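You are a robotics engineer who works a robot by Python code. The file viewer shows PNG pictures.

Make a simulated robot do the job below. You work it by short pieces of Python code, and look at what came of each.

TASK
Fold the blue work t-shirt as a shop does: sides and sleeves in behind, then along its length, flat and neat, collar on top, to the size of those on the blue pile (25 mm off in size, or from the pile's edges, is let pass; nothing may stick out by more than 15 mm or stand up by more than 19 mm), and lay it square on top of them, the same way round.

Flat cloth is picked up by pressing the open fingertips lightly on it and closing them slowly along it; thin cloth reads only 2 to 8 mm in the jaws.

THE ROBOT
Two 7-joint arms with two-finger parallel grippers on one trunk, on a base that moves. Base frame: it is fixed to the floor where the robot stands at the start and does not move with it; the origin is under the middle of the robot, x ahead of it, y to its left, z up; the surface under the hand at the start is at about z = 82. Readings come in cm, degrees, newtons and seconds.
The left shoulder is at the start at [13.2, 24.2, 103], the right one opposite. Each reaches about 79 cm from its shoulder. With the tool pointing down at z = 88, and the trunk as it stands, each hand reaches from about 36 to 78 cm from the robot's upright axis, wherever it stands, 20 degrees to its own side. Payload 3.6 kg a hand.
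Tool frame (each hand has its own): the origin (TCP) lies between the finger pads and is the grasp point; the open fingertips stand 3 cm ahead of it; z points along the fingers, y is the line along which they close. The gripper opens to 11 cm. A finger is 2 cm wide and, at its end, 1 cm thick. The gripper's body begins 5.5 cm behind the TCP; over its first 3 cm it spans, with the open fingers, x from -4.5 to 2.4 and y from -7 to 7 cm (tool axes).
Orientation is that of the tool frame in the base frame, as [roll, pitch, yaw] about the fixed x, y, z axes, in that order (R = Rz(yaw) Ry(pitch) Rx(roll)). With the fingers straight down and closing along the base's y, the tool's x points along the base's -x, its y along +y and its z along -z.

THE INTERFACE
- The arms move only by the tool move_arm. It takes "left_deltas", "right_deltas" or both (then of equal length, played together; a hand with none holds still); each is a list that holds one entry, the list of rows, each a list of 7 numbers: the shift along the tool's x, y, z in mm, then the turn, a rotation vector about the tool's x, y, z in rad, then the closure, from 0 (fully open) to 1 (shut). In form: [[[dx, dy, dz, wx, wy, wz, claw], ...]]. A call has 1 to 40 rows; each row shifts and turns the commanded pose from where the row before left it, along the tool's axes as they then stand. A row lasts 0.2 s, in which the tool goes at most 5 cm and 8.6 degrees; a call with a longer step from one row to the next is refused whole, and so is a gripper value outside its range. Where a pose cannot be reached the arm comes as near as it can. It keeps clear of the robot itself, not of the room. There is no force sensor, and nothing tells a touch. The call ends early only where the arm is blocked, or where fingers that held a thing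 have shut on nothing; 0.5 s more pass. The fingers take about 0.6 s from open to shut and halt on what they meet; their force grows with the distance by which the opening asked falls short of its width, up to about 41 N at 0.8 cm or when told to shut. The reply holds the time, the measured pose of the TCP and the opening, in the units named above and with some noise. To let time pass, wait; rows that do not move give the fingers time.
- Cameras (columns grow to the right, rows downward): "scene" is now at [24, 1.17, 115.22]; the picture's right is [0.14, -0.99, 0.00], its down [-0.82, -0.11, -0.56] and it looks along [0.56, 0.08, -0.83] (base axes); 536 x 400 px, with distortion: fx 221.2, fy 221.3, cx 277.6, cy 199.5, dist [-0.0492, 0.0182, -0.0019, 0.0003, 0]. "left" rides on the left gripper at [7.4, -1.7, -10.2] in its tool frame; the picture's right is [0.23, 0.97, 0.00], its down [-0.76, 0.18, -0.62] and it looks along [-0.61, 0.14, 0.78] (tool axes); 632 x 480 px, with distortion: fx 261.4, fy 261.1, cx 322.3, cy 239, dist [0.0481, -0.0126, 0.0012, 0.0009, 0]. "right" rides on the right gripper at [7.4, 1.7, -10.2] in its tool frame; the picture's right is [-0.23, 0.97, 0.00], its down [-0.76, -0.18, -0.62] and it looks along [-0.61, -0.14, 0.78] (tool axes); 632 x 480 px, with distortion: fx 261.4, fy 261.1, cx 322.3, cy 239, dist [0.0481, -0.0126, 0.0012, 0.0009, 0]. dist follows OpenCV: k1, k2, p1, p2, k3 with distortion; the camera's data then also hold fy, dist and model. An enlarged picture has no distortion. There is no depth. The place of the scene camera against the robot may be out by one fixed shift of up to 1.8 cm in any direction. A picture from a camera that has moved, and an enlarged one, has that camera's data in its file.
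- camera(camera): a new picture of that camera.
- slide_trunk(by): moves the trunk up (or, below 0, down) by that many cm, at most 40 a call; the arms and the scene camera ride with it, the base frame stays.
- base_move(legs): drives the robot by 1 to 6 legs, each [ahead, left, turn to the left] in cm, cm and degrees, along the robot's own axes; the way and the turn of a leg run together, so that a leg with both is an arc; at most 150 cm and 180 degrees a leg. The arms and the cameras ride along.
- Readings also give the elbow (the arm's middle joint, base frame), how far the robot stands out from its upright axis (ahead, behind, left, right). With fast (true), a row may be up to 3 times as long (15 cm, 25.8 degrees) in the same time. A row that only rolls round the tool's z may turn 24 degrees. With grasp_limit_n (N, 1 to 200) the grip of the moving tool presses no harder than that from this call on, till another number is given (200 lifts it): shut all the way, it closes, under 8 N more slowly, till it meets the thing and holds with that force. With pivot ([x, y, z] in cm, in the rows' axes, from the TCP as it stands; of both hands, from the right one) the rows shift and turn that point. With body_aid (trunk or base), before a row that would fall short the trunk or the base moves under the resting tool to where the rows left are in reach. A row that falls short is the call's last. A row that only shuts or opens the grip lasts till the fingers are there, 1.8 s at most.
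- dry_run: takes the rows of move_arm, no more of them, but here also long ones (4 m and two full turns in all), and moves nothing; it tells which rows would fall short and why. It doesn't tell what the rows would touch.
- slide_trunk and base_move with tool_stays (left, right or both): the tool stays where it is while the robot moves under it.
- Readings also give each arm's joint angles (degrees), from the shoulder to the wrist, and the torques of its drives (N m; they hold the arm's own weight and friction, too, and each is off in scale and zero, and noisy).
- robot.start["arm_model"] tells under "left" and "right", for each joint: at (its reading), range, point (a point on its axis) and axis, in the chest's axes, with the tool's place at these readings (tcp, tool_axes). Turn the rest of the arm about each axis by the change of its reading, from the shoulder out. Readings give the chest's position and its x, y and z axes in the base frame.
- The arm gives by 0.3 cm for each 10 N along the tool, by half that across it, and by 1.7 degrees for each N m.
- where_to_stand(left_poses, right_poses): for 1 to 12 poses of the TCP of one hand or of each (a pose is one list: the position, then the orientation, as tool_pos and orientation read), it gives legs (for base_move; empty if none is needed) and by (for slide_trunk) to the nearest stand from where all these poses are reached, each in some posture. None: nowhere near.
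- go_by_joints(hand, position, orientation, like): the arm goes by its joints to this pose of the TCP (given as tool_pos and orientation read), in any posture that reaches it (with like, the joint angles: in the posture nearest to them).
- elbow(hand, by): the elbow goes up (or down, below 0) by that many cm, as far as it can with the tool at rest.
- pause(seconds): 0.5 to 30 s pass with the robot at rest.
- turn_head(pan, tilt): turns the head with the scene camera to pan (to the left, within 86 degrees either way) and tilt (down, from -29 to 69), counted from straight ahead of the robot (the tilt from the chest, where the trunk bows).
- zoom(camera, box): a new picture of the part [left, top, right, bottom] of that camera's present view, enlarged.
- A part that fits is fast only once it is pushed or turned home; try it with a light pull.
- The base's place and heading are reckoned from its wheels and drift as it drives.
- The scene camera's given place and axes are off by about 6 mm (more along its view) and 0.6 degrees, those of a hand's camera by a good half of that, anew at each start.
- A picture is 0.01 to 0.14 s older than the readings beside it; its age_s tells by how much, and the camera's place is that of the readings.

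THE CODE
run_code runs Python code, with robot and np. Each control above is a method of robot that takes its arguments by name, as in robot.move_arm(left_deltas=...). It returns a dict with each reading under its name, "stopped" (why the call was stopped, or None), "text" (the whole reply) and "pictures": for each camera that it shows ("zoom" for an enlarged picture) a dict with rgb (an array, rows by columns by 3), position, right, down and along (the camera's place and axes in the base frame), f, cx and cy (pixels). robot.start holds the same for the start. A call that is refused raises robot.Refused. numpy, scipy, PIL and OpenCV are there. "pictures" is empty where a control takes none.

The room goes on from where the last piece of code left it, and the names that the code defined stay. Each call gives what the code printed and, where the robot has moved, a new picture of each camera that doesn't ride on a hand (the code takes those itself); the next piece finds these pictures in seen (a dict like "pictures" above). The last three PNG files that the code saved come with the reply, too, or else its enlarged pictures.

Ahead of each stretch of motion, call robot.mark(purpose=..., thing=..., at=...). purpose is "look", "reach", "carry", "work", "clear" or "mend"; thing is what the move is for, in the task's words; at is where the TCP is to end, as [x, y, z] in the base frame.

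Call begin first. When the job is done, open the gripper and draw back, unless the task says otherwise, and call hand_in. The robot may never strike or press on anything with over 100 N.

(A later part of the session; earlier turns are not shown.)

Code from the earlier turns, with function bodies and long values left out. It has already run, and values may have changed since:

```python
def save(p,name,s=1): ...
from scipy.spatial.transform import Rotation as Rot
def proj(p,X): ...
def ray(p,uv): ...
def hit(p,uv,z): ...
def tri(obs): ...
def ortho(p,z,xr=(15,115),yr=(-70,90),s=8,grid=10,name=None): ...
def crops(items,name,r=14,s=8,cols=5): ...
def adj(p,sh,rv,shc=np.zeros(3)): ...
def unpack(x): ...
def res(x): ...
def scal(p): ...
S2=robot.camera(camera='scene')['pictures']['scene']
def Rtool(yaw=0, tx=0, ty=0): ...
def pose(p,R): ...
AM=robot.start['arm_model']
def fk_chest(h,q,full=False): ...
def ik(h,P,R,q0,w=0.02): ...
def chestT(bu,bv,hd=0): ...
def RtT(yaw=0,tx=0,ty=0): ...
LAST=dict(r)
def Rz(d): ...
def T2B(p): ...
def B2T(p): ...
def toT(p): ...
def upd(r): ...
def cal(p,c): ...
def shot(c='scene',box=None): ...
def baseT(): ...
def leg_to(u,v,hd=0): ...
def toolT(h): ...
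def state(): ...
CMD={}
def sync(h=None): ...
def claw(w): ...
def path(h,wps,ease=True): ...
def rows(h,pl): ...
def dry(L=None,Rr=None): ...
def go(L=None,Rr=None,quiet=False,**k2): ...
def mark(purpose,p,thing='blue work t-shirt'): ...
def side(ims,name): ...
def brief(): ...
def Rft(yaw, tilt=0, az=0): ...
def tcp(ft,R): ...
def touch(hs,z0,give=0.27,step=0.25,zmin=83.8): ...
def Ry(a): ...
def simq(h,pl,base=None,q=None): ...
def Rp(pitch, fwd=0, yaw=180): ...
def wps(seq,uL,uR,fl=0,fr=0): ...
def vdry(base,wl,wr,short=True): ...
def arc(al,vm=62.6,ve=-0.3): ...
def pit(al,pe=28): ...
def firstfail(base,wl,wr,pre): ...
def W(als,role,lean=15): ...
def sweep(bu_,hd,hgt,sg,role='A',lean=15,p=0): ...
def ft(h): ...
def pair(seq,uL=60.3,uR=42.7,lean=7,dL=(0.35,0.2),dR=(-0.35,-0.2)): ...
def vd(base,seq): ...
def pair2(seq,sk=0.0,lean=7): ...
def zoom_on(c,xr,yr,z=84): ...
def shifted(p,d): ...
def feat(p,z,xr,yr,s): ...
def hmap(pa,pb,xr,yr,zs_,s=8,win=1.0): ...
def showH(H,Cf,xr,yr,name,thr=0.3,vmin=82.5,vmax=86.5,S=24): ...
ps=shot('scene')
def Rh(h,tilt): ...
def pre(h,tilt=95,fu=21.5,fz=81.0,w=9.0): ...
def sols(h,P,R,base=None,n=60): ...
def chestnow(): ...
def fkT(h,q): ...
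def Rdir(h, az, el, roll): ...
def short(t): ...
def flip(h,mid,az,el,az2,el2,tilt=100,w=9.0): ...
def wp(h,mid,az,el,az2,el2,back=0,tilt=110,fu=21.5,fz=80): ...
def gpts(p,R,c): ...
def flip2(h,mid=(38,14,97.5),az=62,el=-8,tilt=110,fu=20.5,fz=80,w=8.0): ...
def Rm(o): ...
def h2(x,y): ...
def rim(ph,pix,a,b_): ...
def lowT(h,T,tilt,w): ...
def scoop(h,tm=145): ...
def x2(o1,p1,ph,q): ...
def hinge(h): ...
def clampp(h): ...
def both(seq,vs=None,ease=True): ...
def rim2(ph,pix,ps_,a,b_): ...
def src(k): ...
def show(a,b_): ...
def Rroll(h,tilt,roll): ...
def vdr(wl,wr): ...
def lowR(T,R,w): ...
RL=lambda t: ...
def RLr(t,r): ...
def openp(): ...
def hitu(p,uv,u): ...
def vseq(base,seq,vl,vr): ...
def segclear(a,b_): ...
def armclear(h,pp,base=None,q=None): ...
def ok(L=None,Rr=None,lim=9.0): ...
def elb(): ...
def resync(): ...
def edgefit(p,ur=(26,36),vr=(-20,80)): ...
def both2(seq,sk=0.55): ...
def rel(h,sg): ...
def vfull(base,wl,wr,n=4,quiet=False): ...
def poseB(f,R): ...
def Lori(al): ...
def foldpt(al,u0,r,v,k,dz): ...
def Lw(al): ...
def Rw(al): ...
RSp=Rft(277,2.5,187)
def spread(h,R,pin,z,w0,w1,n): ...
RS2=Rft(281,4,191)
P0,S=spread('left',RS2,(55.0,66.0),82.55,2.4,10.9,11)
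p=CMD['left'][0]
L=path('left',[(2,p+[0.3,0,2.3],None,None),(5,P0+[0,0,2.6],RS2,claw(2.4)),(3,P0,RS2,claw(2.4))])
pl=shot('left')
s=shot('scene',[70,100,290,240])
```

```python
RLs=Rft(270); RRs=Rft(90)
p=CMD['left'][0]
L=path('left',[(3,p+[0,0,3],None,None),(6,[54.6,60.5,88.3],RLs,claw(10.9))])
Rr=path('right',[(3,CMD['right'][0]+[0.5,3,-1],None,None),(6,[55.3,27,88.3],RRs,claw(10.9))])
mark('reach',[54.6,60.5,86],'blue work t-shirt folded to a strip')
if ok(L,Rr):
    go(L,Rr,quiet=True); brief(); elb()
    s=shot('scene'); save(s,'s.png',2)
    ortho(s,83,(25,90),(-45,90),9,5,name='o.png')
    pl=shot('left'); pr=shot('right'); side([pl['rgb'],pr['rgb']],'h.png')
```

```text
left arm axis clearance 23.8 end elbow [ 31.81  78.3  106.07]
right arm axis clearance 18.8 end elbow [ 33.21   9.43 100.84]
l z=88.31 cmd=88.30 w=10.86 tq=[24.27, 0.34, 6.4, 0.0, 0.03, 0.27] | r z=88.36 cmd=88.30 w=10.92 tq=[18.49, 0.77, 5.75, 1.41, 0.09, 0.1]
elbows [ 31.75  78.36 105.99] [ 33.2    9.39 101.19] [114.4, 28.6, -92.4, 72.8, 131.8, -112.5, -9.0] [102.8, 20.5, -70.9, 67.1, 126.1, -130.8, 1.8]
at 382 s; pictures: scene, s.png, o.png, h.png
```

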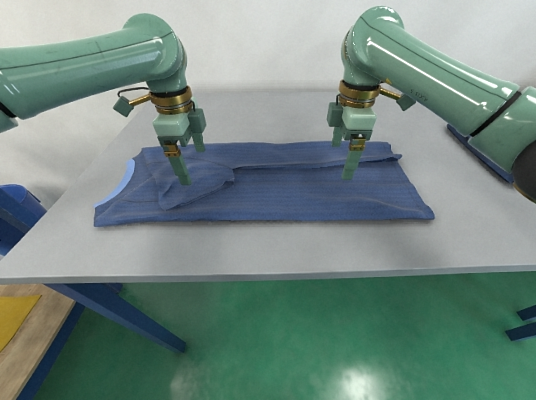

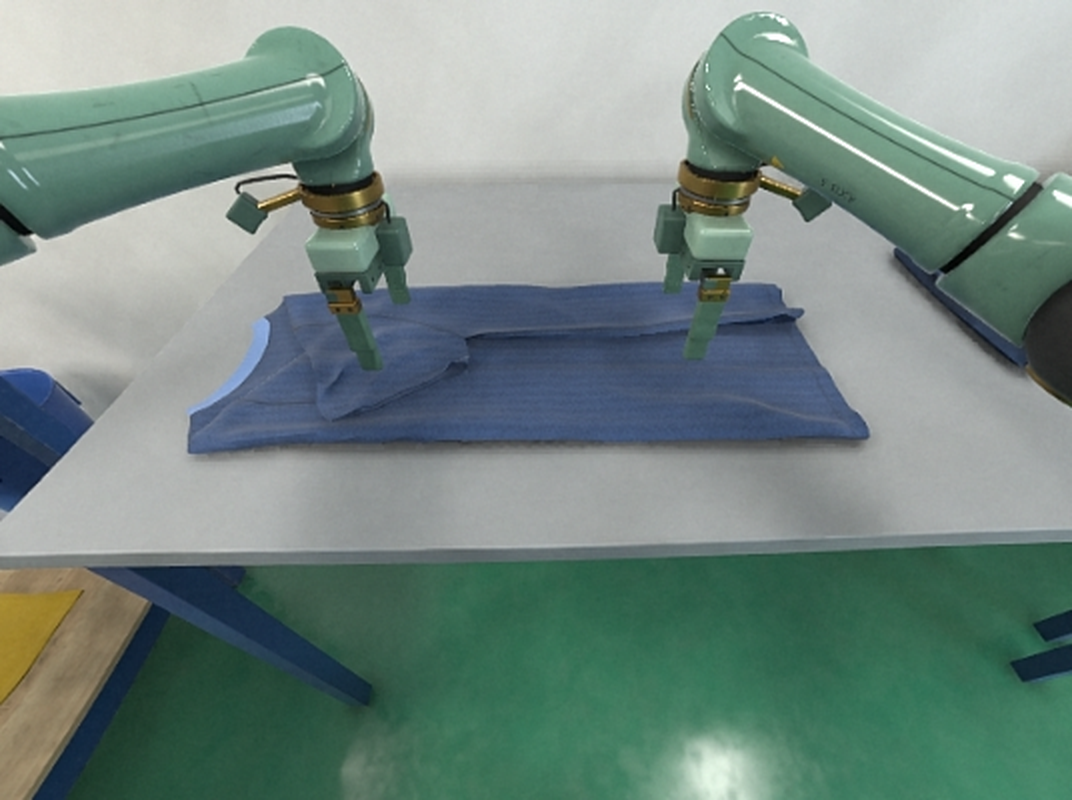

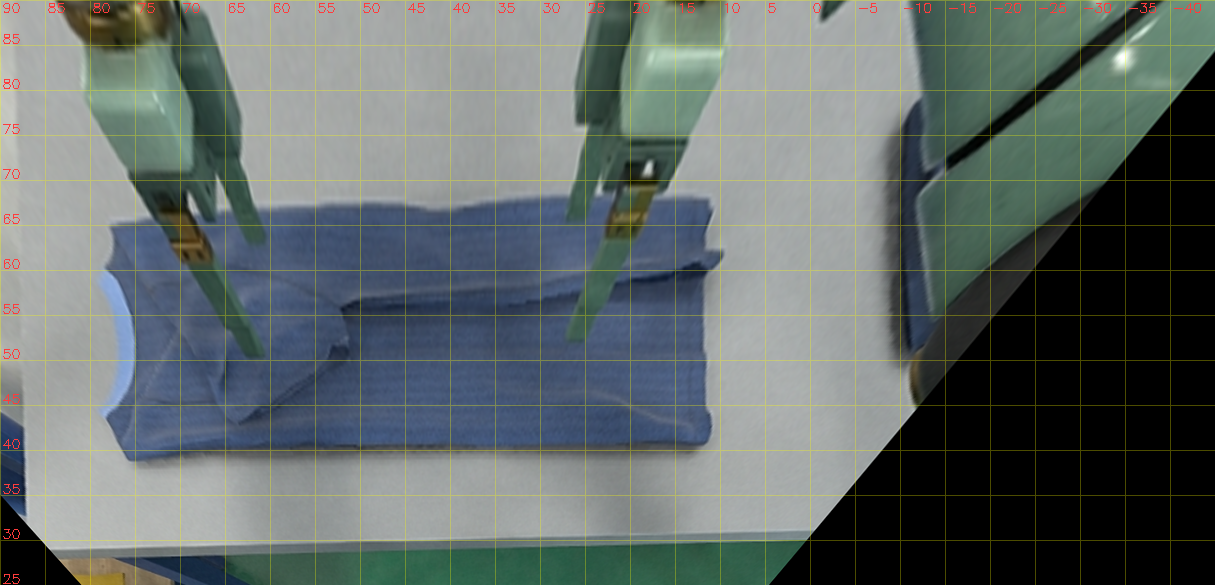

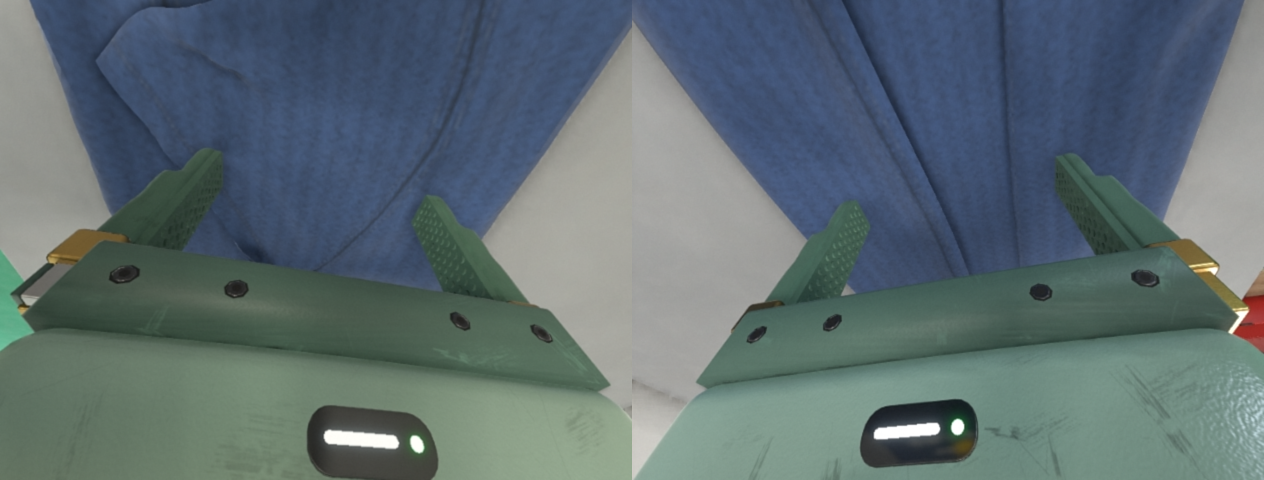

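```python
mark('work',[63.4,60.5,85.8],'blue work t-shirt folded to a strip')
touch({'left':(54.6,60.5),'right':(55.3,27)},{'left':85.75,'right':85.1},give=0.25,step=0.22,zmin=84.4)
bu,bv,bh=baseT()
r=upd(robot.base_move(legs=[[8.8,0.15,0]])); print(r['stopped'],baseT()); 
zc={h:CMD[h][0][2] for h in CMD}; resync(); brief(); print(ft('left'),ft('right'))
s=shot('scene'); save(s,'s.png',2)
ortho(s,83,(25,90),(-45,90),9,5,name='o.png')
pl=shot('left'); pr=shot('right'); side([pl['rgb'],pr['rgb']],'h.png')
```

```text
l z=85.87 cmd=85.75 w=10.86 tq=[22.49, -0.02, 5.6, 0.22, -0.02, 0.2] | r z=85.17 cmd=85.10 w=10.92 tq=[17.85, 1.34, 5.59, 1.75, 0.05, 0.14]
l z=85.79 cmd=85.53 w=10.86 tq=[21.21, -0.18, 5.33, 0.12, 0.14, 0.26] | r z=85.03 cmd=84.88 w=10.92 tq=[16.87, 0.19, 5.17, 1.81, -0.07, 0.08]
l z=85.77 cmd=85.53 w=10.86 tq=[21.15, -0.2, 5.27, 0.14, 0.14, 0.27] | r z=84.88 cmd=84.66 w=10.92 tq=[15.47, 0.72, 3.99, 1.46, 0.25, 0.05]
l z=85.69 cmd=85.31 w=10.86 tq=[19.56, -0.01, 4.47, 0.44, 0.22, 0.27] | r z=84.84 cmd=84.44 w=10.92 tq=[14.65, -0.22, 3.3, 1.47, 0.07, 0.02]
None (np.float64(-0.9759412671254786), np.float64(42.26028914528534), np.float64(-0.09999999999999787))
l z=85.71 cmd=85.71 w=10.86 tq=[20.3, -0.16, 4.66, -0.3, -0.13, 0.23] | r z=84.88 cmd=84.88 w=10.92 tq=[14.44, 0.88, 3.8, 1.26, -0.3, 0.24]
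[63.47 60.64 82.71] [64.31 27.26 81.88]
at 388 s; pictures: scene, s.png, o.png, h.png
```

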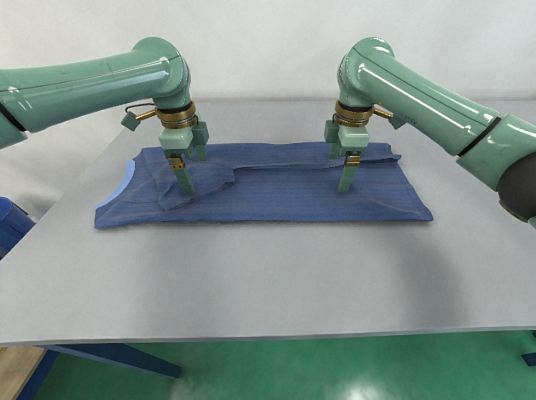

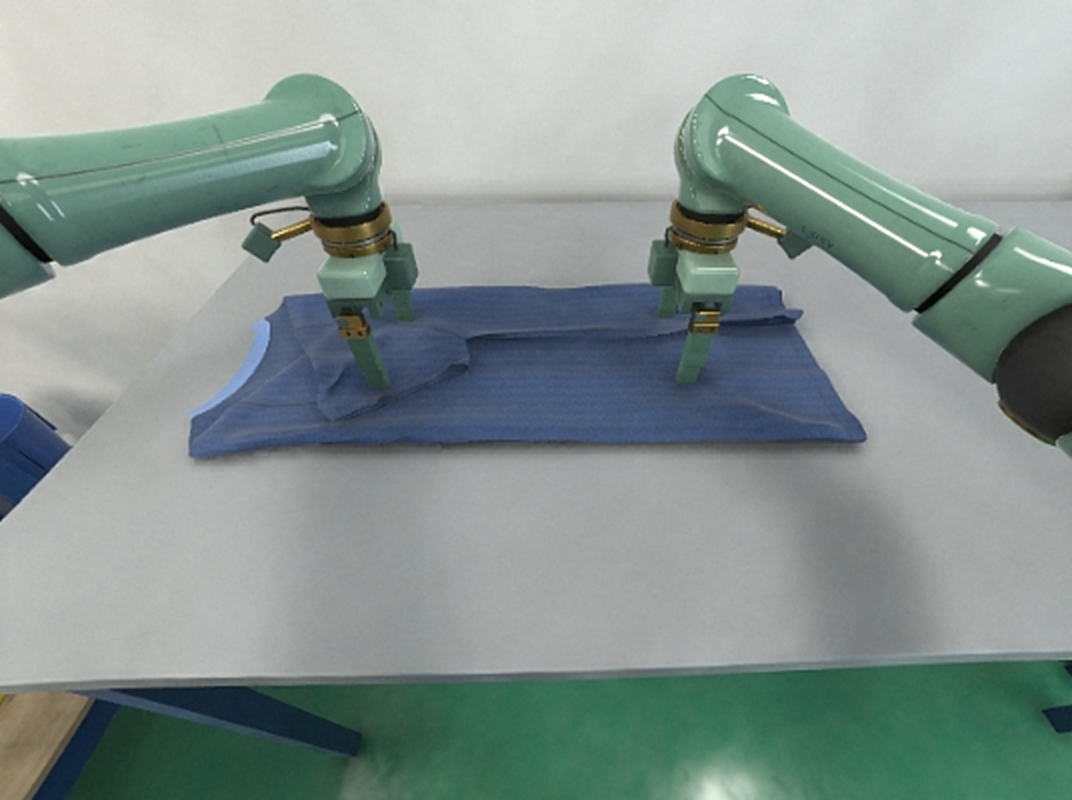

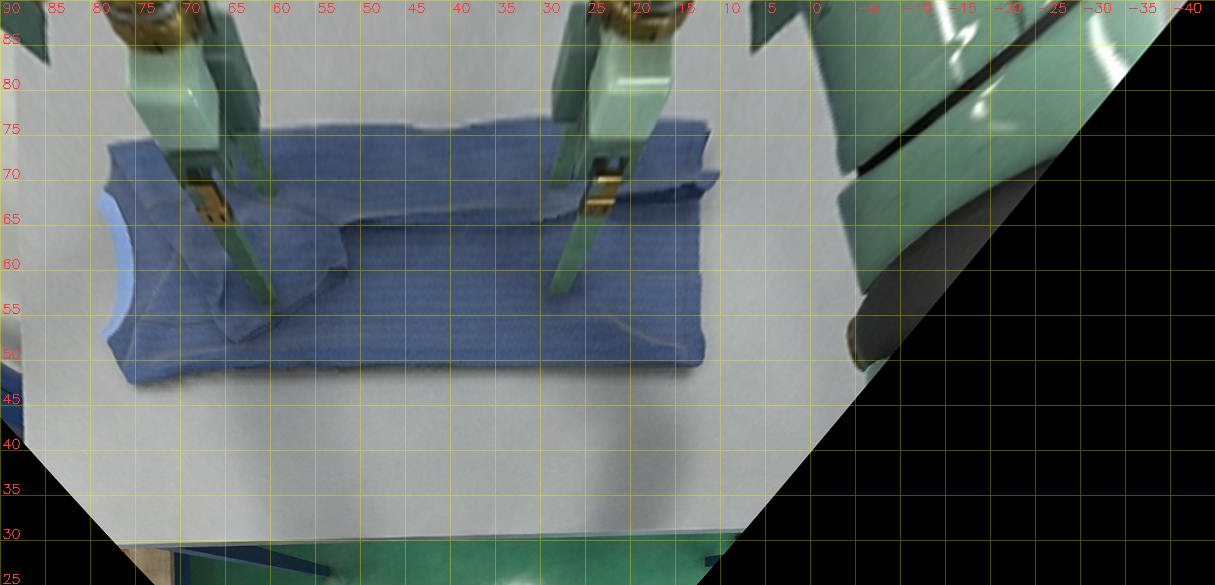

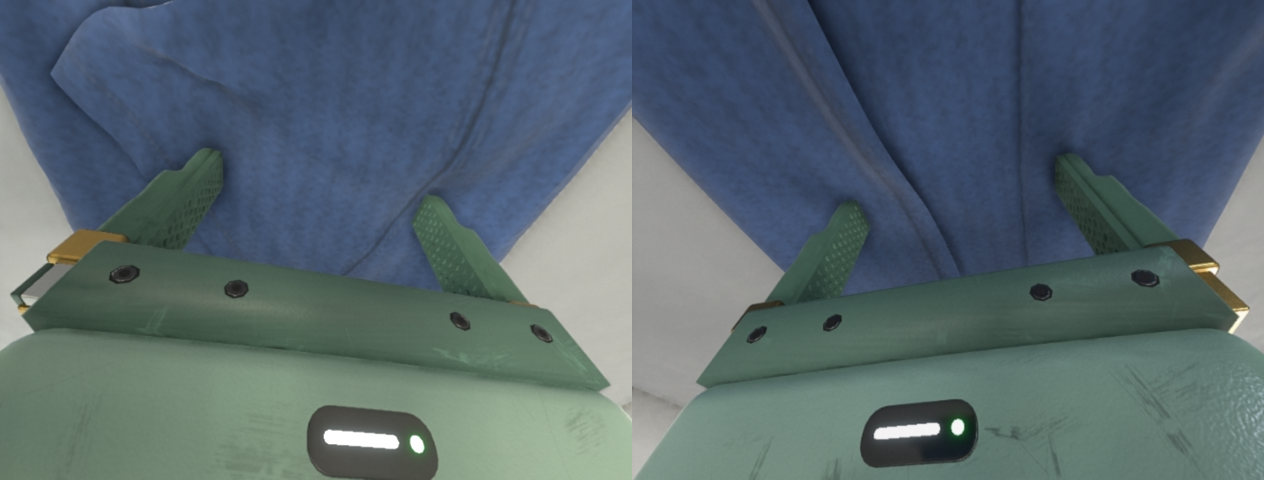

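```python
print({k:(v if not hasattr(v,'shape') or v.size<10 else v.shape) for k,v in S2.items()})
save(S2,'a.png',2)
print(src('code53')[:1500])
save(ps,'b.png',1.5)
for z in (0,):
    print('right leg foot',hit(ps,h2(900,622),0),hit(ps,h2(925,582),0),'left',hit(ps,h2(290,632),0))
```

```text
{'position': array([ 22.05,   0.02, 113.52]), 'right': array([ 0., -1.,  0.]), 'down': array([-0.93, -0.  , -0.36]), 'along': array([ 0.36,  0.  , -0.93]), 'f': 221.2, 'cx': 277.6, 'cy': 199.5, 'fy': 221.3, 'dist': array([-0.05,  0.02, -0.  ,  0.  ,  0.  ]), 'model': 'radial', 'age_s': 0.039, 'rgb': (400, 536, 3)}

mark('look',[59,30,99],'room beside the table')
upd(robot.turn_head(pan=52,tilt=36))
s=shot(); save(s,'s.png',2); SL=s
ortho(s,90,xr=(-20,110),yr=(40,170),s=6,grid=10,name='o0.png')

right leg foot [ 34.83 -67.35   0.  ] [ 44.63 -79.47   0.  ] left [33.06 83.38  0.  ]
at 388 s; pictures: a.png, b.png
```

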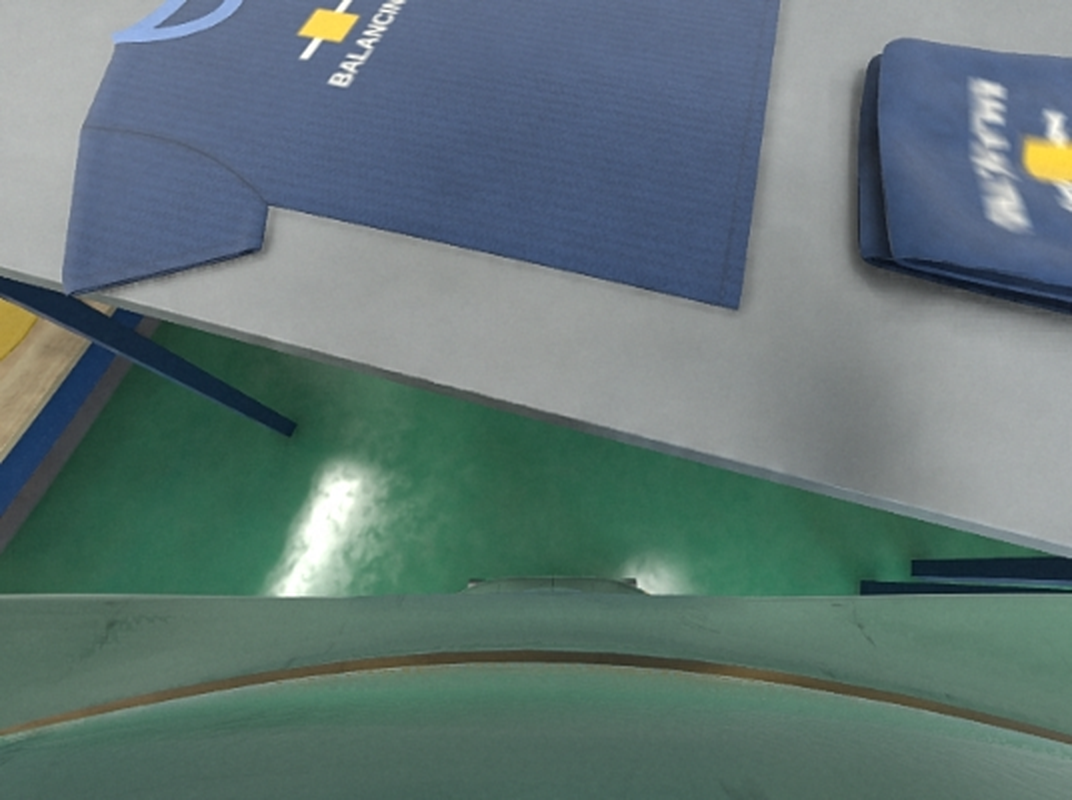

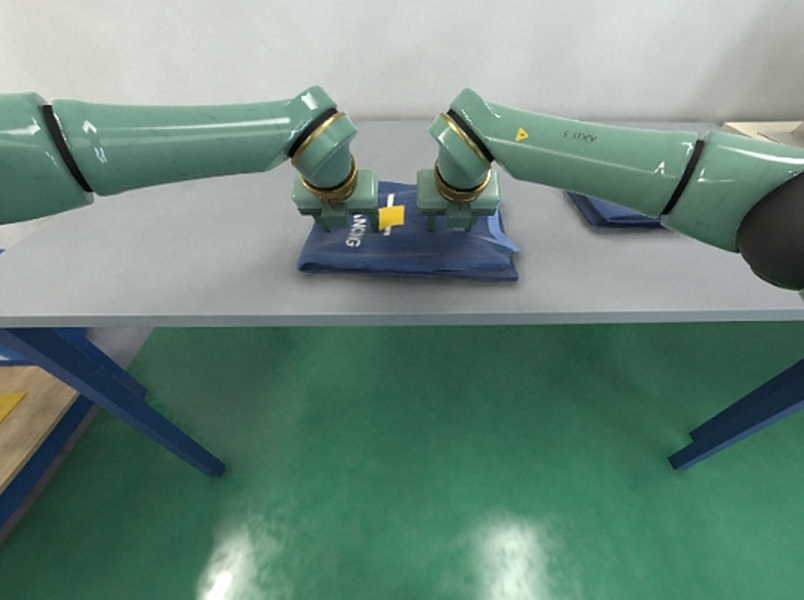

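```python
def chain(seq,n=3,verbose=True,hands=('left','right')):
    """seq: list of (base,(fL,RL),(fR,RR)) with fingertips in the table frame; chained in the robot's own frame"""
    bu,bv,bh=baseT(); o0=np.array([bu,bv,0]); W={'left':[],'right':[]}
    for base,a,b_ in seq:
        Q=Rz(bh-base[2]); o1=np.array([base[0],base[1],0])
        for h,(f,R) in (('left',a),('right',b_)): W[h].append((o0+Q@(np.array(f,float)-o1),Q@R))
    t=vdr(W['left'] if 'left' in hands else None,W['right'] if 'right' in hands else None)
    return t
def duo(base,u,v,z,psi,tau,d=9.3):
    Z=Rz(psi); c=np.array([u,v,z],float)
    return (base,(c+Z@[0,d,0],Z@Rh('left',tau)),(c-Z@[0,d,0],Z@Rh('right',tau)))
bA=(-24,40,0)
head=[duo(bA,40,40,95,0,30,12),duo(bA,24,40,84,0,90),duo(bA,30.3,40,82.5,0,90),duo(bA,40,40,102,0,65),duo(bA,45,40,114,0,45)]
for vb in (-55,-62,-70):
  for hd in (0,-10):
    bB=(8,vb,hd)
    tail=[duo((8,vb,0),64,vb+12,114,-35,25),duo(bB,63.9,-20-(-vb-55)*0.6,114,-70,0),duo(bB,63.9,-14,113,-90,-20),duo(bB,63.9,-26,100,-90,-40),duo(bB,63.9,-38.5,87,-90,-55),duo(bB,63.9,-47,88,-90,-55)]
    print(bB,chain(head+tail))
```

```text
(8, -55, 0) left hand would fall short: row 7.. (row 7: joint 5 at its end (1 is at the shoulder); short by 9.1 cm and 21.0 degrees) | right hand would fall short: row 6.. (row 6: joint 5 at its end (1 is at the shoulder); short by 1.1 cm and 2.0 degrees)
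(8, -55, -10) left hand would fall short: row 7.. (row 7: joint 5 at its end (1 is at the shoulder); short by 17.1 cm and 22.0 degrees) | right hand would fall short: row 6.. (row 6: joint 5 at its end (1 is at the shoulder); short by 1.1 cm and 2.0 degrees)
(8, -62, 0) left hand would fall short: row 7.. (row 7: joint 5 at its end (1 is at the shoulder); short by 10.5 cm and 21.0 degrees) | right hand would fall short: row 6.. (row 6: joint 5 at its end (1 is at the shoulder); short by 1.1 cm and 2.0 degrees)
(8, -62, -10) left hand would fall short: row 7.. (row 7: joint 5 at its end (1 is at the shoulder); short by 19.2 cm and 22.0 degrees) | right hand would fall short: row 6.. (row 6: joint 5 at its end (1 is at the shoulder); short by 1.1 cm and 2.0 degrees)
(8, -70, 0) left hand would fall short: row 7.. (row 7: joint 5 at its end (1 is at the shoulder); short by 12.3 cm and 22.0 degrees) | right hand would fall short: row 6.. (row 6: joint 5 at its end (1 is at the shoulder); short by 1.1 cm and 2.0 degrees)
(8, -70, -10) left hand would fall short: row 7.. (row 7: joint 5 at its end (1 is at the shoulder); short by 21.6 cm and 23.0 degrees) | right hand would fall short: row 6.. (row 6: joint 5 at its end (1 is at the shoulder); short by 1.1 cm and 2.0 degrees)
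at 388 s; pictures: scene
```

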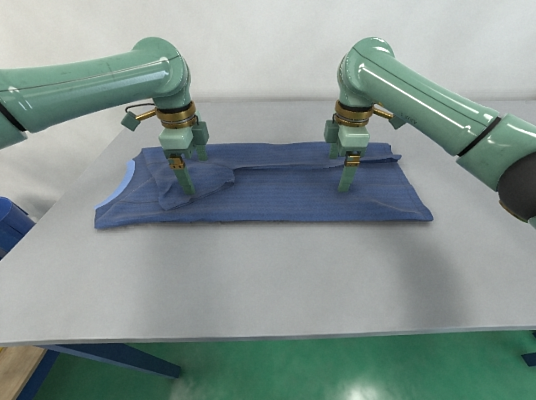

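```python
def rot(ax,a): return Rot.from_rotvec(np.array(ax)/np.linalg.norm(ax)*a).as_matrix()
def pk1(w,u,v):
    u=u-w*(w@u); v=v-w*(w@v); return np.arctan2(w@np.cross(u,v),u@v)
def pk2(w1,w2,u,v):
    "R(w1,a)R(w2,b)u=v"
    c=w1@w2; al=(c*(w2@u)-w1@v)/(c*c-1); be=(c*(w1@v)-w2@u)/(c*c-1); x=np.cross(w1,w2)
    g2=(u@u-al*al-be*be-2*al*be*c)/(x@x)
    if g2<0: return []
    out=[]
    for g in (np.sqrt(g2),-np.sqrt(g2)):
        z=al*w1+be*w2+g*x; out.append((pk1(w1,z,v),pk1(w2,u,z)))
    return out
def wrapd(a): return (a+180)%360-180
GEO={}
for h in ('left','right'):
    m=AM[h]; ax=np.array(m['axis']); ax/=np.linalg.norm(ax,axis=1)[:,None]; pt=np.array(m['point']); Rt=fk_chest(h,m['at'],True)[1]
    GEO[h]=dict(ax=ax,pt=pt,S=pt[1],W=pt[5],at=np.array(m['at']),rg=np.array(m['range']),Rt=Rt,wl=Rt.T@(pt[5]-np.array(m['tcp'])))
def aik(h,P,R,A_,b0,phis=np.arange(-60,181,5)):
    g=GEO[h]; ax,pt,S=g['ax'],g['pt'],g['S']; Pc=A_.T@(P-b0); Rc2=A_.T@R; Wt=Pc+Rc2@g['wl']; d=np.linalg.norm(Wt-S)
    t4=np.radians(np.linspace(3,143,141)-g['at'][3]); W4=pt[3]+Rot.from_rotvec(ax[3]*t4[:,None]).apply(g['W']-pt[3]); D=np.linalg.norm(W4-S,axis=1)
    k0=D.argmax()
    if d>D.max() or d<D.min(): return []
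    a4=np.interp(-d,-D[k0:],t4[k0:]); R4=rot(ax[3],a4); w4=pt[3]+R4@(g['W']-pt[3])-S
    def fr(a,e): a=a/np.linalg.norm(a); e=e-a*(a@e); e/=np.linalg.norm(e); return np.column_stack([a,e,np.cross(a,e)])
    F0=fr(w4,pt[3]-S); n=(Wt-S)/d; down=A_.T@np.array([0,0,-1.]); out=[]; sg=1 if h=='left' else -1
    for ph in phis:
        e=rot(n,np.radians(ph)*sg)@down; R3=fr(n,e)@F0.T; E=S+R3@(pt[3]-S)
        for a1,a2 in pk2(ax[0],ax[1],ax[2],R3@ax[2]):
            M=(rot(ax[0],a1)@rot(ax[1],a2)).T@R3; x=np.cross(ax[2],[1,0,0]); a3=pk1(ax[2],x,M@x)
            Rw_=(R3@R4).T@Rc2@g['Rt'].T
            for a5,a6 in pk2(ax[4],ax[5],ax[6],Rw_@ax[6]):
                M=(rot(ax[4],a5)@rot(ax[5],a6)).T@Rw_; x=np.cross(ax[6],[0,1,0]); a7=pk1(ax[6],x,M@x)
                q=wrapd(g['at']+np.degrees([a1,a2,a3,a4,a5,a6,a7]))
                if ((q>=g['rg'][:,0]+2)&(q<=g['rg'][:,1]-2)).all(): out.append((ph,q,A_@E+b0,A_@Wt+b0))
    return out
def rngs(v):
    if not v: return '-'
    v=sorted(set(v)); o=[[v[0],v[0]]]
    for x in v[1:]:
        if x-o[-1][1]<=5: o[-1][1]=x
        else: o.append([x,x])
    return ','.join('%d..%d'%tuple(k) for k in o)
def chestV(base,up=0,back=0,pitch=None):
    A_,b0=chestT(*base)
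    if pitch is not None: A_=Rz(base[2])@Ry(pitch)
    return A_,b0+[0,0,up]-Rz(base[2])@[back,0,0]
def feas(item,**k):
    base,a,b_=item; A_,b0=chestV(base,**k); t=''
    for h,(f,R) in (('left',a),('right',b_)):
        sh=A_@GEO[h]['S']+b0
        o=[x for x in aik(h,tcp(f,R),R,A_,b0) if min(segclear(sh,x[2]),segclear(x[2],x[3]))>8]
        t+=' | %s j6<0: %-16s j6>0: %-16s'%(h[0],rngs([int(x[0]) for x in o if x[1][5]<0]),rngs([int(x[0]) for x in o if x[1][5]>0]))
    return t
A_,b0=chestnow()
for h in ('left','right'):
    p,R=toolT(h); o=aik(h,p,R,A_,b0); q=np.array(LAST[h+'_joint angles']); k=min(o,key=lambda x:np.abs(x[1]-q).sum()); print(h,k[0],k[1],q)
for it in head: print(feas(it))
for vb in (-60,-70):
    bB=(8,vb,0); print(vb)
    for a in [(64,vb+12,114,-35,25),(64,vb+12,114,-35,45),(60,vb+20,114,-90,45),(55,vb+10,114,-60,0),(55,vb+20,114,-90,0),(55,vb+30,114,-90,-20),(63.9,-14,113,-90,45),(63.9,-14,113,-90,0),(63.9,-14,113,-90,-30),(63.9,-14,113,-90,-55),(63.9,-26,100,-90,0),(63.9,-26,100,-90,-40),(63.9,-38.5,87,-90,-55)]:
        print('%-28s'%str(a),feas(duo(bB,*a)))
```

```text
left 95 [ 113.09   28.7   -95.42   73.2   128.95 -106.85  -11.81] [ 112.2   28.8  -93.7   73.3  128.5 -108.3  -10.9]
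right 70 [  97.69   20.2   -68.81   67.45  119.8  -127.92   -0.77] [  97.6   20.3  -68.6   67.7  119.9 -128.2   -0.5]
 | l j6<0: 50..150          j6>0: 50..50,75..150   | r j6<0: 50..150          j6>0: 50..50,75..150  
 | l j6<0: -45..75          j6>0: -45..75          | r j6<0: -45..75          j6>0: -45..75         
 | l j6<0: -35..110         j6>0: -35..110         | r j6<0: -35..110         j6>0: -35..110        
 | l j6<0: 0..150           j6>0: 0..70,115..120,145..150 | r j6<0: 0..150           j6>0: 0..70,115..120,145..150
 | l j6<0: 30..145          j6>0: 30..50,80..145   | r j6<0: 30..145          j6>0: 30..50,80..145  
-60
(64, -48, 114, -35, 25)       | l j6<0: 55..115          j6>0: 55..120          | r j6<0: -                j6>0: 115..150        
(64, -48, 114, -35, 45)       | l j6<0: 25..130          j6>0: 40..130          | r j6<0: 125..150         j6>0: 125..150        
(60, -40, 114, -90, 45)       | l j6<0: 110..130         j6>0: 35..130          | r j6<0: -                j6>0: -               
(55, -50, 114, -60, 0)        | l j6<0: -                j6>0: 100..140         | r j6<0: -                j6>0: -               
(55, -40, 114, -90, 0)        | l j6<0: -                j6>0: 100..140         | r j6<0: -                j6>0: -               
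(55, -30, 114, -90, -20)      | l j6<0: -                j6>0: 120..135         | r j6<0: -                j6>0: -               
(63.9, -14, 113, -90, 45)     | l j6<0: -                j6>0: -                | r j6<0: -                j6>0: -               
(63.9, -14, 113, -90, 0)      | l j6<0: -                j6>0: -                | r j6<0: -                j6>0: -               
(63.9, -14, 113, -90, -30)    | l j6<0: -                j6>0: -                | r j6<0: -                j6>0: -               
(63.9, -14, 113, -90, -55)    | l j6<0: -60..-55,-5..10,100..135 j6>0: -60..10,100..100,125..135 | r j6<0: -                j6>0: -               
(63.9, -26, 100, -90, 0)      | l j6<0: 70..115          j6>0: 75..130          | r j6<0: -                j6>0: -               
(63.9, -26, 100, -90, -40)    | l j6<0: -30..-20,105..140 j6>0: -30..-20,115..140 | r j6<0: -                j6>0: -               
(63.9, -38.5, 87, -90, -55)   | l j6<0: 115..145         j6>0: 125..145         | r j6<0: 60..125,135..165 j6>0: 60..165         
-70
(64, -58, 114, -35, 25)       | l j6<0: 55..115          j6>0: 55..120          | r j6<0: -                j6>0: 115..150        
(64, -58, 114, -35, 45)       | l j6<0: 25..130          j6>0: 40..130          | r j6<0: 125..150         j6>0: 125..150        
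(60, -50, 114, -90, 45)       | l j6<0: 110..130         j6>0: 35..130          | r j6<0: -                j6>0: -               
(55, -60, 114, -60, 0)        | l j6<0: -                j6>0: 100..140         | r j6<0: -                j6>0: -               
(55, -50, 114, -90, 0)        | l j6<0: -                j6>0: 100..140         | r j6<0: -                j6>0: -               
(55, -40, 114, -90, -20)      | l j6<0: -                j6>0: 120..135         | r j6<0: -                j6>0: -               
(63.9, -14, 113, -90, 45)     | l j6<0: -                j6>0: -                | r j6<0: -                j6>0: -               
(63.9, -14, 113, -90, 0)      | l j6<0: -                j6>0: -                | r j6<0: -                j6>0: -               
(63.9, -14, 113, -90, -30)    | l j6<0: -                j6>0: -                | r j6<0: -                j6>0: -               
(63.9, -14, 113, -90, -55)    | l j6<0: -60..-35,15..130 j6>0: -60..85,115..130 | r j6<0: -                j6>0: -               
(63.9, -26, 100, -90, 0)      | l j6<0: -60..-60,60..110 j6>0: -60..-60,75..130 | r j6<0: -                j6>0: -               
(63.9, -26, 100, -90, -40)    | l j6<0: -60..-60,-20..-10,90..135 j6>0: -60..-10,110..135 | r j6<0: -                j6>0: -               
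(63.9, -38.5, 87, -90, -55)   | l j6<0: 105..145         j6>0: 120..145         | r j6<0: 50..125          j6>0: 50..135
at 388 s; pictures: none, as the robot has not moved
```

```python
def Rg(h,tau,g):
    "level hand yawed by g to the left, then hinged about v to tilt tau"
    return Ry(90-tau)@Rz(g)@Rh(h,90)
print(np.abs(Rg('left',40,0)-Rh('left',40)).max())
def duo(base,u,v,z,psi,tau,d=9.3,g=0,gr=None):
    Z=Rz(psi); c=np.array([u,v,z],float)
    return (base,(c+Z@[0,d,0],Z@Rg('left',tau,g)),(c-Z@[0,d,0],Z@Rg('right',tau,g if gr is None else gr)))
for g in (30,42):
  for bB in ((0,-45,0),(3,-55,0),(0,-45,-15)):
    print('gamma',g,'base',bB)
    for a in [(58,-25,114,-60,20),(63.9,-14,113,-90,20),(63.9,-14,113,-90,0),(63.9,-14,113,-90,-25),(63.9,-14,113,-90,-50),(63.9,-26,100,-90,-20),(63.9,-26,100,-90,-45),(63.9,-40,87,-90,-40),(63.9,-40,87,-90,-58)]:
        print('%-28s'%str(a),feas(duo(bB,*a,g=g)))
```

```text
3.3306690738754696e-16
gamma 30 base (0, -45, 0)
(58, -25, 114, -60, 20)       | l j6<0: 50..120          j6>0: 65..120          | r j6<0: 100..145         j6>0: 100..100        
(63.9, -14, 113, -90, 20)     | l j6<0: -60..110         j6>0: -60..10,40..130  | r j6<0: -                j6>0: -               
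(63.9, -14, 113, -90, 0)      | l j6<0: -60..135         j6>0: -60..30,60..135  | r j6<0: -                j6>0: -               
(63.9, -14, 113, -90, -25)    | l j6<0: -35..140         j6>0: -50..55,85..140  | r j6<0: -                j6>0: -               
(63.9, -14, 113, -90, -50)    | l j6<0: 0..145           j6>0: -25..80,110..145 | r j6<0: 100..140         j6>0: 100..140        
(63.9, -26, 100, -90, -20)    | l j6<0: -15..150         j6>0: -15..55,85..150  | r j6<0: 55..165          j6>0: 75..165         
(63.9, -26, 100, -90, -45)    | l j6<0: 0..150           j6>0: 0..80,110..150   | r j6<0: 25..160          j6>0: 65..160         
(63.9, -40, 87, -90, -40)     | l j6<0: 35..145          j6>0: 35..70,105..145  | r j6<0: 65..135,150..155 j6>0: 65..140         
(63.9, -40, 87, -90, -58)     | l j6<0: -                j6>0: -                | r j6<0: 70..105,125..145 j6>0: 70..90,135..145 
gamma 30 base (3, -55, 0)
(58, -25, 114, -60, 20)       | l j6<0: 45..130          j6>0: 55..130          | r j6<0: -                j6>0: -               
(63.9, -14, 113, -90, 20)     | l j6<0: -60..100         j6>0: -60..5,35..120   | r j6<0: -                j6>0: -               
(63.9, -14, 113, -90, 0)      | l j6<0: -60..125         j6>0: -60..25,55..125  | r j6<0: -                j6>0: -               
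(63.9, -14, 113, -90, -25)    | l j6<0: -60..-55,-25..130 j6>0: -60..50,80..130  | r j6<0: -                j6>0: -               
(63.9, -14, 113, -90, -50)    | l j6<0: -40..-15,10..135 j6>0: -40..75,105..135 | r j6<0: -                j6>0: -               
(63.9, -26, 100, -90, -20)    | l j6<0: -30..-20,45..135 j6>0: -30..-20,45..55,85..135 | r j6<0: -                j6>0: -               
(63.9, -26, 100, -90, -45)    | l j6<0: 70..145          j6>0: 70..80,110..145  | r j6<0: 65..150          j6>0: 70..150         
(63.9, -40, 87, -90, -40)     | l j6<0: 65..150          j6>0: 65..80,110..150  | r j6<0: 60..130,155..170 j6>0: 80..160         
(63.9, -40, 87, -90, -58)     | l j6<0: 75..150          j6>0: 75..95,125..150  | r j6<0: 70..100,120..165 j6>0: 155..165        
gamma 30 base (0, -45, -15)
(58, -25, 114, -60, 20)       | l j6<0: 55..130          j6>0: 60..130          | r j6<0: -                j6>0: -               
(63.9, -14, 113, -90, 20)     | l j6<0: 20..110          j6>0: 40..140          | r j6<0: -                j6>0: -               
(63.9, -14, 113, -90, 0)      | l j6<0: -60..-55,40..135 j6>0: -60..-55,60..135 | r j6<0: -                j6>0: -               
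(63.9, -14, 113, -90, -25)    | l j6<0: -60..-55,-30..-25,60..130 j6>0: -60..-25,60..60,85..130 | r j6<0: -                j6>0: -               
(63.9, -14, 113, -90, -50)    | l j6<0: -50..-20,5..10,80..125 j6>0: -50..10,80..85,110..125 | r j6<0: -                j6>0: -               
(63.9, -26, 100, -90, -20)    | l j6<0: -35..-30,65..130 j6>0: -35..-30,65..65,90..130 | r j6<0: -                j6>0: -               
(63.9, -26, 100, -90, -45)    | l j6<0: 90..135          j6>0: 90..90,115..135  | r j6<0: 75..140          j6>0: 75..140         
(63.9, -40, 87, -90, -40)     | l j6<0: 75..145          j6>0: 75..85,110..145  | r j6<0: 60..145,155..165 j6>0: 60..150,165..165
(63.9, -40, 87, -90, -58)     | l j6<0: 95..145          j6>0: 95..100,125..145 | r j6<0: 65..115,125..160 j6>0: 65..110,135..160
gamma 42 base (0, -45, 0)
(58, -25, 114, -60, 20)       | l j6<0: 50..120          j6>0: 50..50,75..120   | r j6<0: 80..145          j6>0: 110..145        
(63.9, -14, 113, -90, 20)     | l j6<0: -60..125         j6>0: -60..5,35..125   | r j6<0: -                j6>0: -               
(63.9, -14, 113, -90, 0)      | l j6<0: -55..130         j6>0: -60..25,55..130  | r j6<0: -                j6>0: -               
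(63.9, -14, 113, -90, -25)    | l j6<0: -20..135         j6>0: -35..50,80..135  | r j6<0: -                j6>0: -               
(63.9, -14, 113, -90, -50)    | l j6<0: -20..-15,10..145 j6>0: -20..75,105..145 | r j6<0: -                j6>0: -               
(63.9, -26, 100, -90, -20)    | l j6<0: -10..145         j6>0: -10..55,90..145  | r j6<0: 60..160          j6>0: 90..160         
(63.9, -26, 100, -90, -45)    | l j6<0: -5..150          j6>0: -5..80,115..150  | r j6<0: 35..145          j6>0: 35..40,90..160  
(63.9, -40, 87, -90, -40)     | l j6<0: 55..155          j6>0: 55..80,115..155  | r j6<0: 65..115,140..160 j6>0: -               
(63.9, -40, 87, -90, -58)     | l j6<0: 70..140          j6>0: 70..90,125..140  | r j6<0: 70..90,115..150  j6>0: 135..150        
gamma 42 base (3, -55, 0)
(58, -25, 114, -60, 20)       | l j6<0: -50..-50,45..130 j6>0: -50..-50,65..130 | r j6<0: -                j6>0: -               
(63.9, -14, 113, -90, 20)     | l j6<0: -60..115         j6>0: -60..0,30..135   | r j6<0: -                j6>0: -               
(63.9, -14, 113, -90, 0)      | l j6<0: -50..130         j6>0: -60..20,50..130  | r j6<0: -                j6>0: -               
(63.9, -14, 113, -90, -25)    | l j6<0: -60..-40,-20..125 j6>0: -60..40,75..125  | r j6<0: -                j6>0: -               
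(63.9, -14, 113, -90, -50)    | l j6<0: -40..-10,15..130 j6>0: -40..65,100..130 | r j6<0: -                j6>0: -               
(63.9, -26, 100, -90, -20)    | l j6<0: 35..135          j6>0: 35..50,85..135   | r j6<0: -                j6>0: -               
(63.9, -26, 100, -90, -45)    | l j6<0: 50..140          j6>0: 50..75,110..140  | r j6<0: 85..130          j6>0: 95..130         
(63.9, -40, 87, -90, -40)     | l j6<0: 75..150          j6>0: 75..85,120..150  | r j6<0: 65..100,140..160 j6>0: 125..160        
(63.9, -40, 87, -90, -58)     | l j6<0: 80..150          j6>0: 80..100,130..150 | r j6<0: 70..80,110..160  j6>0: -               
gamma 42 base (0, -45, -15)
(58, -25, 114, -60, 20)       | l j6<0: -55..-50,55..130 j6>0: -55..-50,70..130 | r j6<0: -                j6>0: -               
(63.9, -14, 113, -90, 20)     | l j6<0: 10..125          j6>0: 10..10,35..140   | r j6<0: -                j6>0: -               
(63.9, -14, 113, -90, 0)      | l j6<0: -55..-45,25..135 j6>0: -60..-45,25..30,55..135 | r j6<0: -                j6>0: -               
(63.9, -14, 113, -90, -25)    | l j6<0: -60..-45,-25..-15,45..135 j6>0: -60..-15,45..50,80..135 | r j6<0: -                j6>0: -               
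(63.9, -14, 113, -90, -50)    | l j6<0: -50..-10,10..20,55..135 j6>0: -50..20,55..75,105..135 | r j6<0: -                j6>0: -               
(63.9, -26, 100, -90, -20)    | l j6<0: 50..135          j6>0: 50..60,90..135   | r j6<0: -                j6>0: -               
(63.9, -26, 100, -90, -45)    | l j6<0: 75..135          j6>0: 75..85,115..135  | r j6<0: 85..130          j6>0: 85..130         
(63.9, -40, 87, -90, -40)     | l j6<0: 75..145          j6>0: 75..85,120..145  | r j6<0: 65..130,150..160 j6>0: 100..140        
(63.9, -40, 87, -90, -58)     | l j6<0: 85..145          j6>0: 85..100,130..145 | r j6<0: 70..100,120..165 j6>0: 145..165
at 388 s; pictures: none, as the robot has not moved
```

```python
def span(item,br=-1,**k):
    base,a,b_=item; A_,b0=chestV(base,**k); res=[]
    for h,(f,R) in (('left',a),('right',b_)):
        sh=A_@GEO[h]['S']+b0
        o=[int(x[0]) for x in aik(h,tcp(f,R),R,A_,b0,np.arange(20,151,10)) if x[1][5]*br>0 and min(segclear(sh,x[2]),segclear(x[2],x[3]))>8]
        res.append('%d-%d'%(min(o),max(o)) if o else '-')
    return '%7s/%-7s'%tuple(res)
poses=[(63.9,-14,113,-90,20),(63.9,-14,113,-90,0),(63.9,-14,113,-90,-25),(63.9,-14,113,-90,-50),(63.9,-26,100,-90,-40),(63.9,-40,87,-90,-45),(63.9,-47,88,-90,-45)]
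for g in (0,20,35):
  for bu_ in ((8,) if g==0 else (7,1)):
    print('gamma',g,'bu',bu_,' '*8,' '.join('%-15d'%v for v in (-10,-20,-30,-40,-50,-60)))
    for a in poses: print('%-26s'%str(a),' '.join(span(duo((bu_,vb,0),*a,g=g)) for vb in (-10,-20,-30,-40,-50,-60)))
```

```text
gamma 0 bu 8          -10             -20             -30             -40             -50             -60            
(63.9, -14, 113, -90, 20)        -/140-140       -/-             -/-             -/-             -/-             -/-      
(63.9, -14, 113, -90, 0)         -/-             -/-             -/-             -/-             -/-             -/-      
(63.9, -14, 113, -90, -25)       -/-             -/60-100        -/50-100        -/-       110-120/-             -/-      
(63.9, -14, 113, -90, -50)       -/20-90         -/20-100        -/30-110        -/50-150  120-140/-       100-130/-      
(63.9, -26, 100, -90, -40)       -/40-90         -/40-110        -/40-120        -/30-130  120-150/40-130  110-140/-      
(63.9, -40, 87, -90, -45)        -/60-150        -/60-150        -/60-120        -/60-140   90-120/60-150  110-150/60-150 
(63.9, -47, 88, -90, -45)        -/60-150        -/60-150        -/60-140        -/60-120        -/60-130  110-150/60-150 
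gamma 20 bu 7          -10             -20             -30             -40             -50             -60            
(63.9, -14, 113, -90, 20)   20-120/-        40-120/-        40-110/-        40-100/-         40-90/-             -/-      
(63.9, -14, 113, -90, 0)         -/100-130  60-130/100-130  70-130/-        60-120/-        60-120/-        30-110/-      
(63.9, -14, 113, -90, -25)       -/60-120        -/60-130  100-150/60-140   90-140/-        80-130/-        60-120/-      
(63.9, -14, 113, -90, -50)       -/20-120        -/30-120  120-150/30-140  110-150/60-150  100-140/-        70-130/-      
(63.9, -26, 100, -90, -40)       -/40-120        -/40-130  100-140/40-140  100-150/40-150  100-150/50-150   90-140/-      
(63.9, -40, 87, -90, -45)        -/60-150        -/70-150        -/70-140        -/70-140   90-150/70-150   90-150/60-150 
(63.9, -47, 88, -90, -45)        -/50-150        -/60-150        -/70-140        -/70-130   80-120/70-150  100-150/60-150 
gamma 20 bu 1          -10             -20             -30             -40             -50             -60            
(63.9, -14, 113, -90, 20)        -/-             -/-        20-100/-         20-90/-             -/-             -/-      
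(63.9, -14, 113, -90, 0)         -/90-130        -/90-130        -/-        20-120/-             -/-             -/-      
(63.9, -14, 113, -90, -25)       -/50-120        -/50-140        -/50-140   20-140/-        20-140/-             -/-      
(63.9, -14, 113, -90, -50)       -/20-120        -/20-130        -/30-140   20-150/60-140   20-140/-        20-130/-      
(63.9, -26, 100, -90, -40)       -/30-120        -/30-130        -/30-140   20-150/20-150   70-150/50-150   20-140/-      
(63.9, -40, 87, -90, -45)        -/50-150        -/60-140        -/70-130        -/70-140   30-150/60-150   50-140/60-140 
(63.9, -47, 88, -90, -45)        -/40-150        -/50-150        -/60-140        -/60-130        -/60-130   20-150/60-150 
gamma 35 bu 7          -10             -20             -30             -40             -50             -60            
(63.9, -14, 113, -90, 20)   20-150/120-130  30-140/120-140  30-120/-        30-120/-        20-110/-        20-100/-      
(63.9, -14, 113, -90, 0)    40-150/100-130  60-150/100-140  60-130/100-140  50-120/-        40-120/-        20-130/-      
(63.9, -14, 113, -90, -25)       -/70-120   80-150/70-130   80-150/60-140   70-130/-        60-120/-        40-130/-      
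(63.9, -14, 113, -90, -50)       -/30-130  110-150/40-130  110-150/40-140  100-140/70-140   80-130/-        20-130/-      
(63.9, -26, 100, -90, -40)       -/-             -/50-130   90-150/50-140   90-150/40-150   90-150/60-150   70-130/-      
(63.9, -40, 87, -90, -45)        -/50-150        -/-             -/-        70-130/-        90-150/70-150   80-150/70-150 
(63.9, -47, 88, -90, -45)        -/50-150        -/50-150        -/-             -/-        80-150/70-150   90-150/70-150 
gamma 35 bu 1          -10             -20             -30             -40             -50             -60            
(63.9, -14, 113, -90, 20)   20-140/110-140  20-140/110-150  20-130/-        20-120/-        20-110/-             -/-      
(63.9, -14, 113, -90, 0)         -/90-130   20-150/90-140   20-150/110-140  20-130/-        20-120/-        20-120/-      
(63.9, -14, 113, -90, -25)       -/60-120   30-150/60-130   20-150/60-140   40-140/-        20-130/-        20-120/-      
(63.9, -14, 113, -90, -50)       -/20-130        -/20-130   20-150/40-140   20-150/70-150   20-140/-        20-130/-      
(63.9, -26, 100, -90, -40)       -/40-140        -/40-130   40-150/40-140   20-150/30-150   30-140/50-150   30-130/-      
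(63.9, -40, 87, -90, -45)        -/50-150        -/60-150        -/70-120        -/70-140   60-150/70-150   70-140/60-150 
(63.9, -47, 88, -90, -45)        -/40-150        -/50-150        -/60-140        -/70-120   40-130/70-150   60-150/70-150
at 388 s; pictures: none, as the robot has not moved
```

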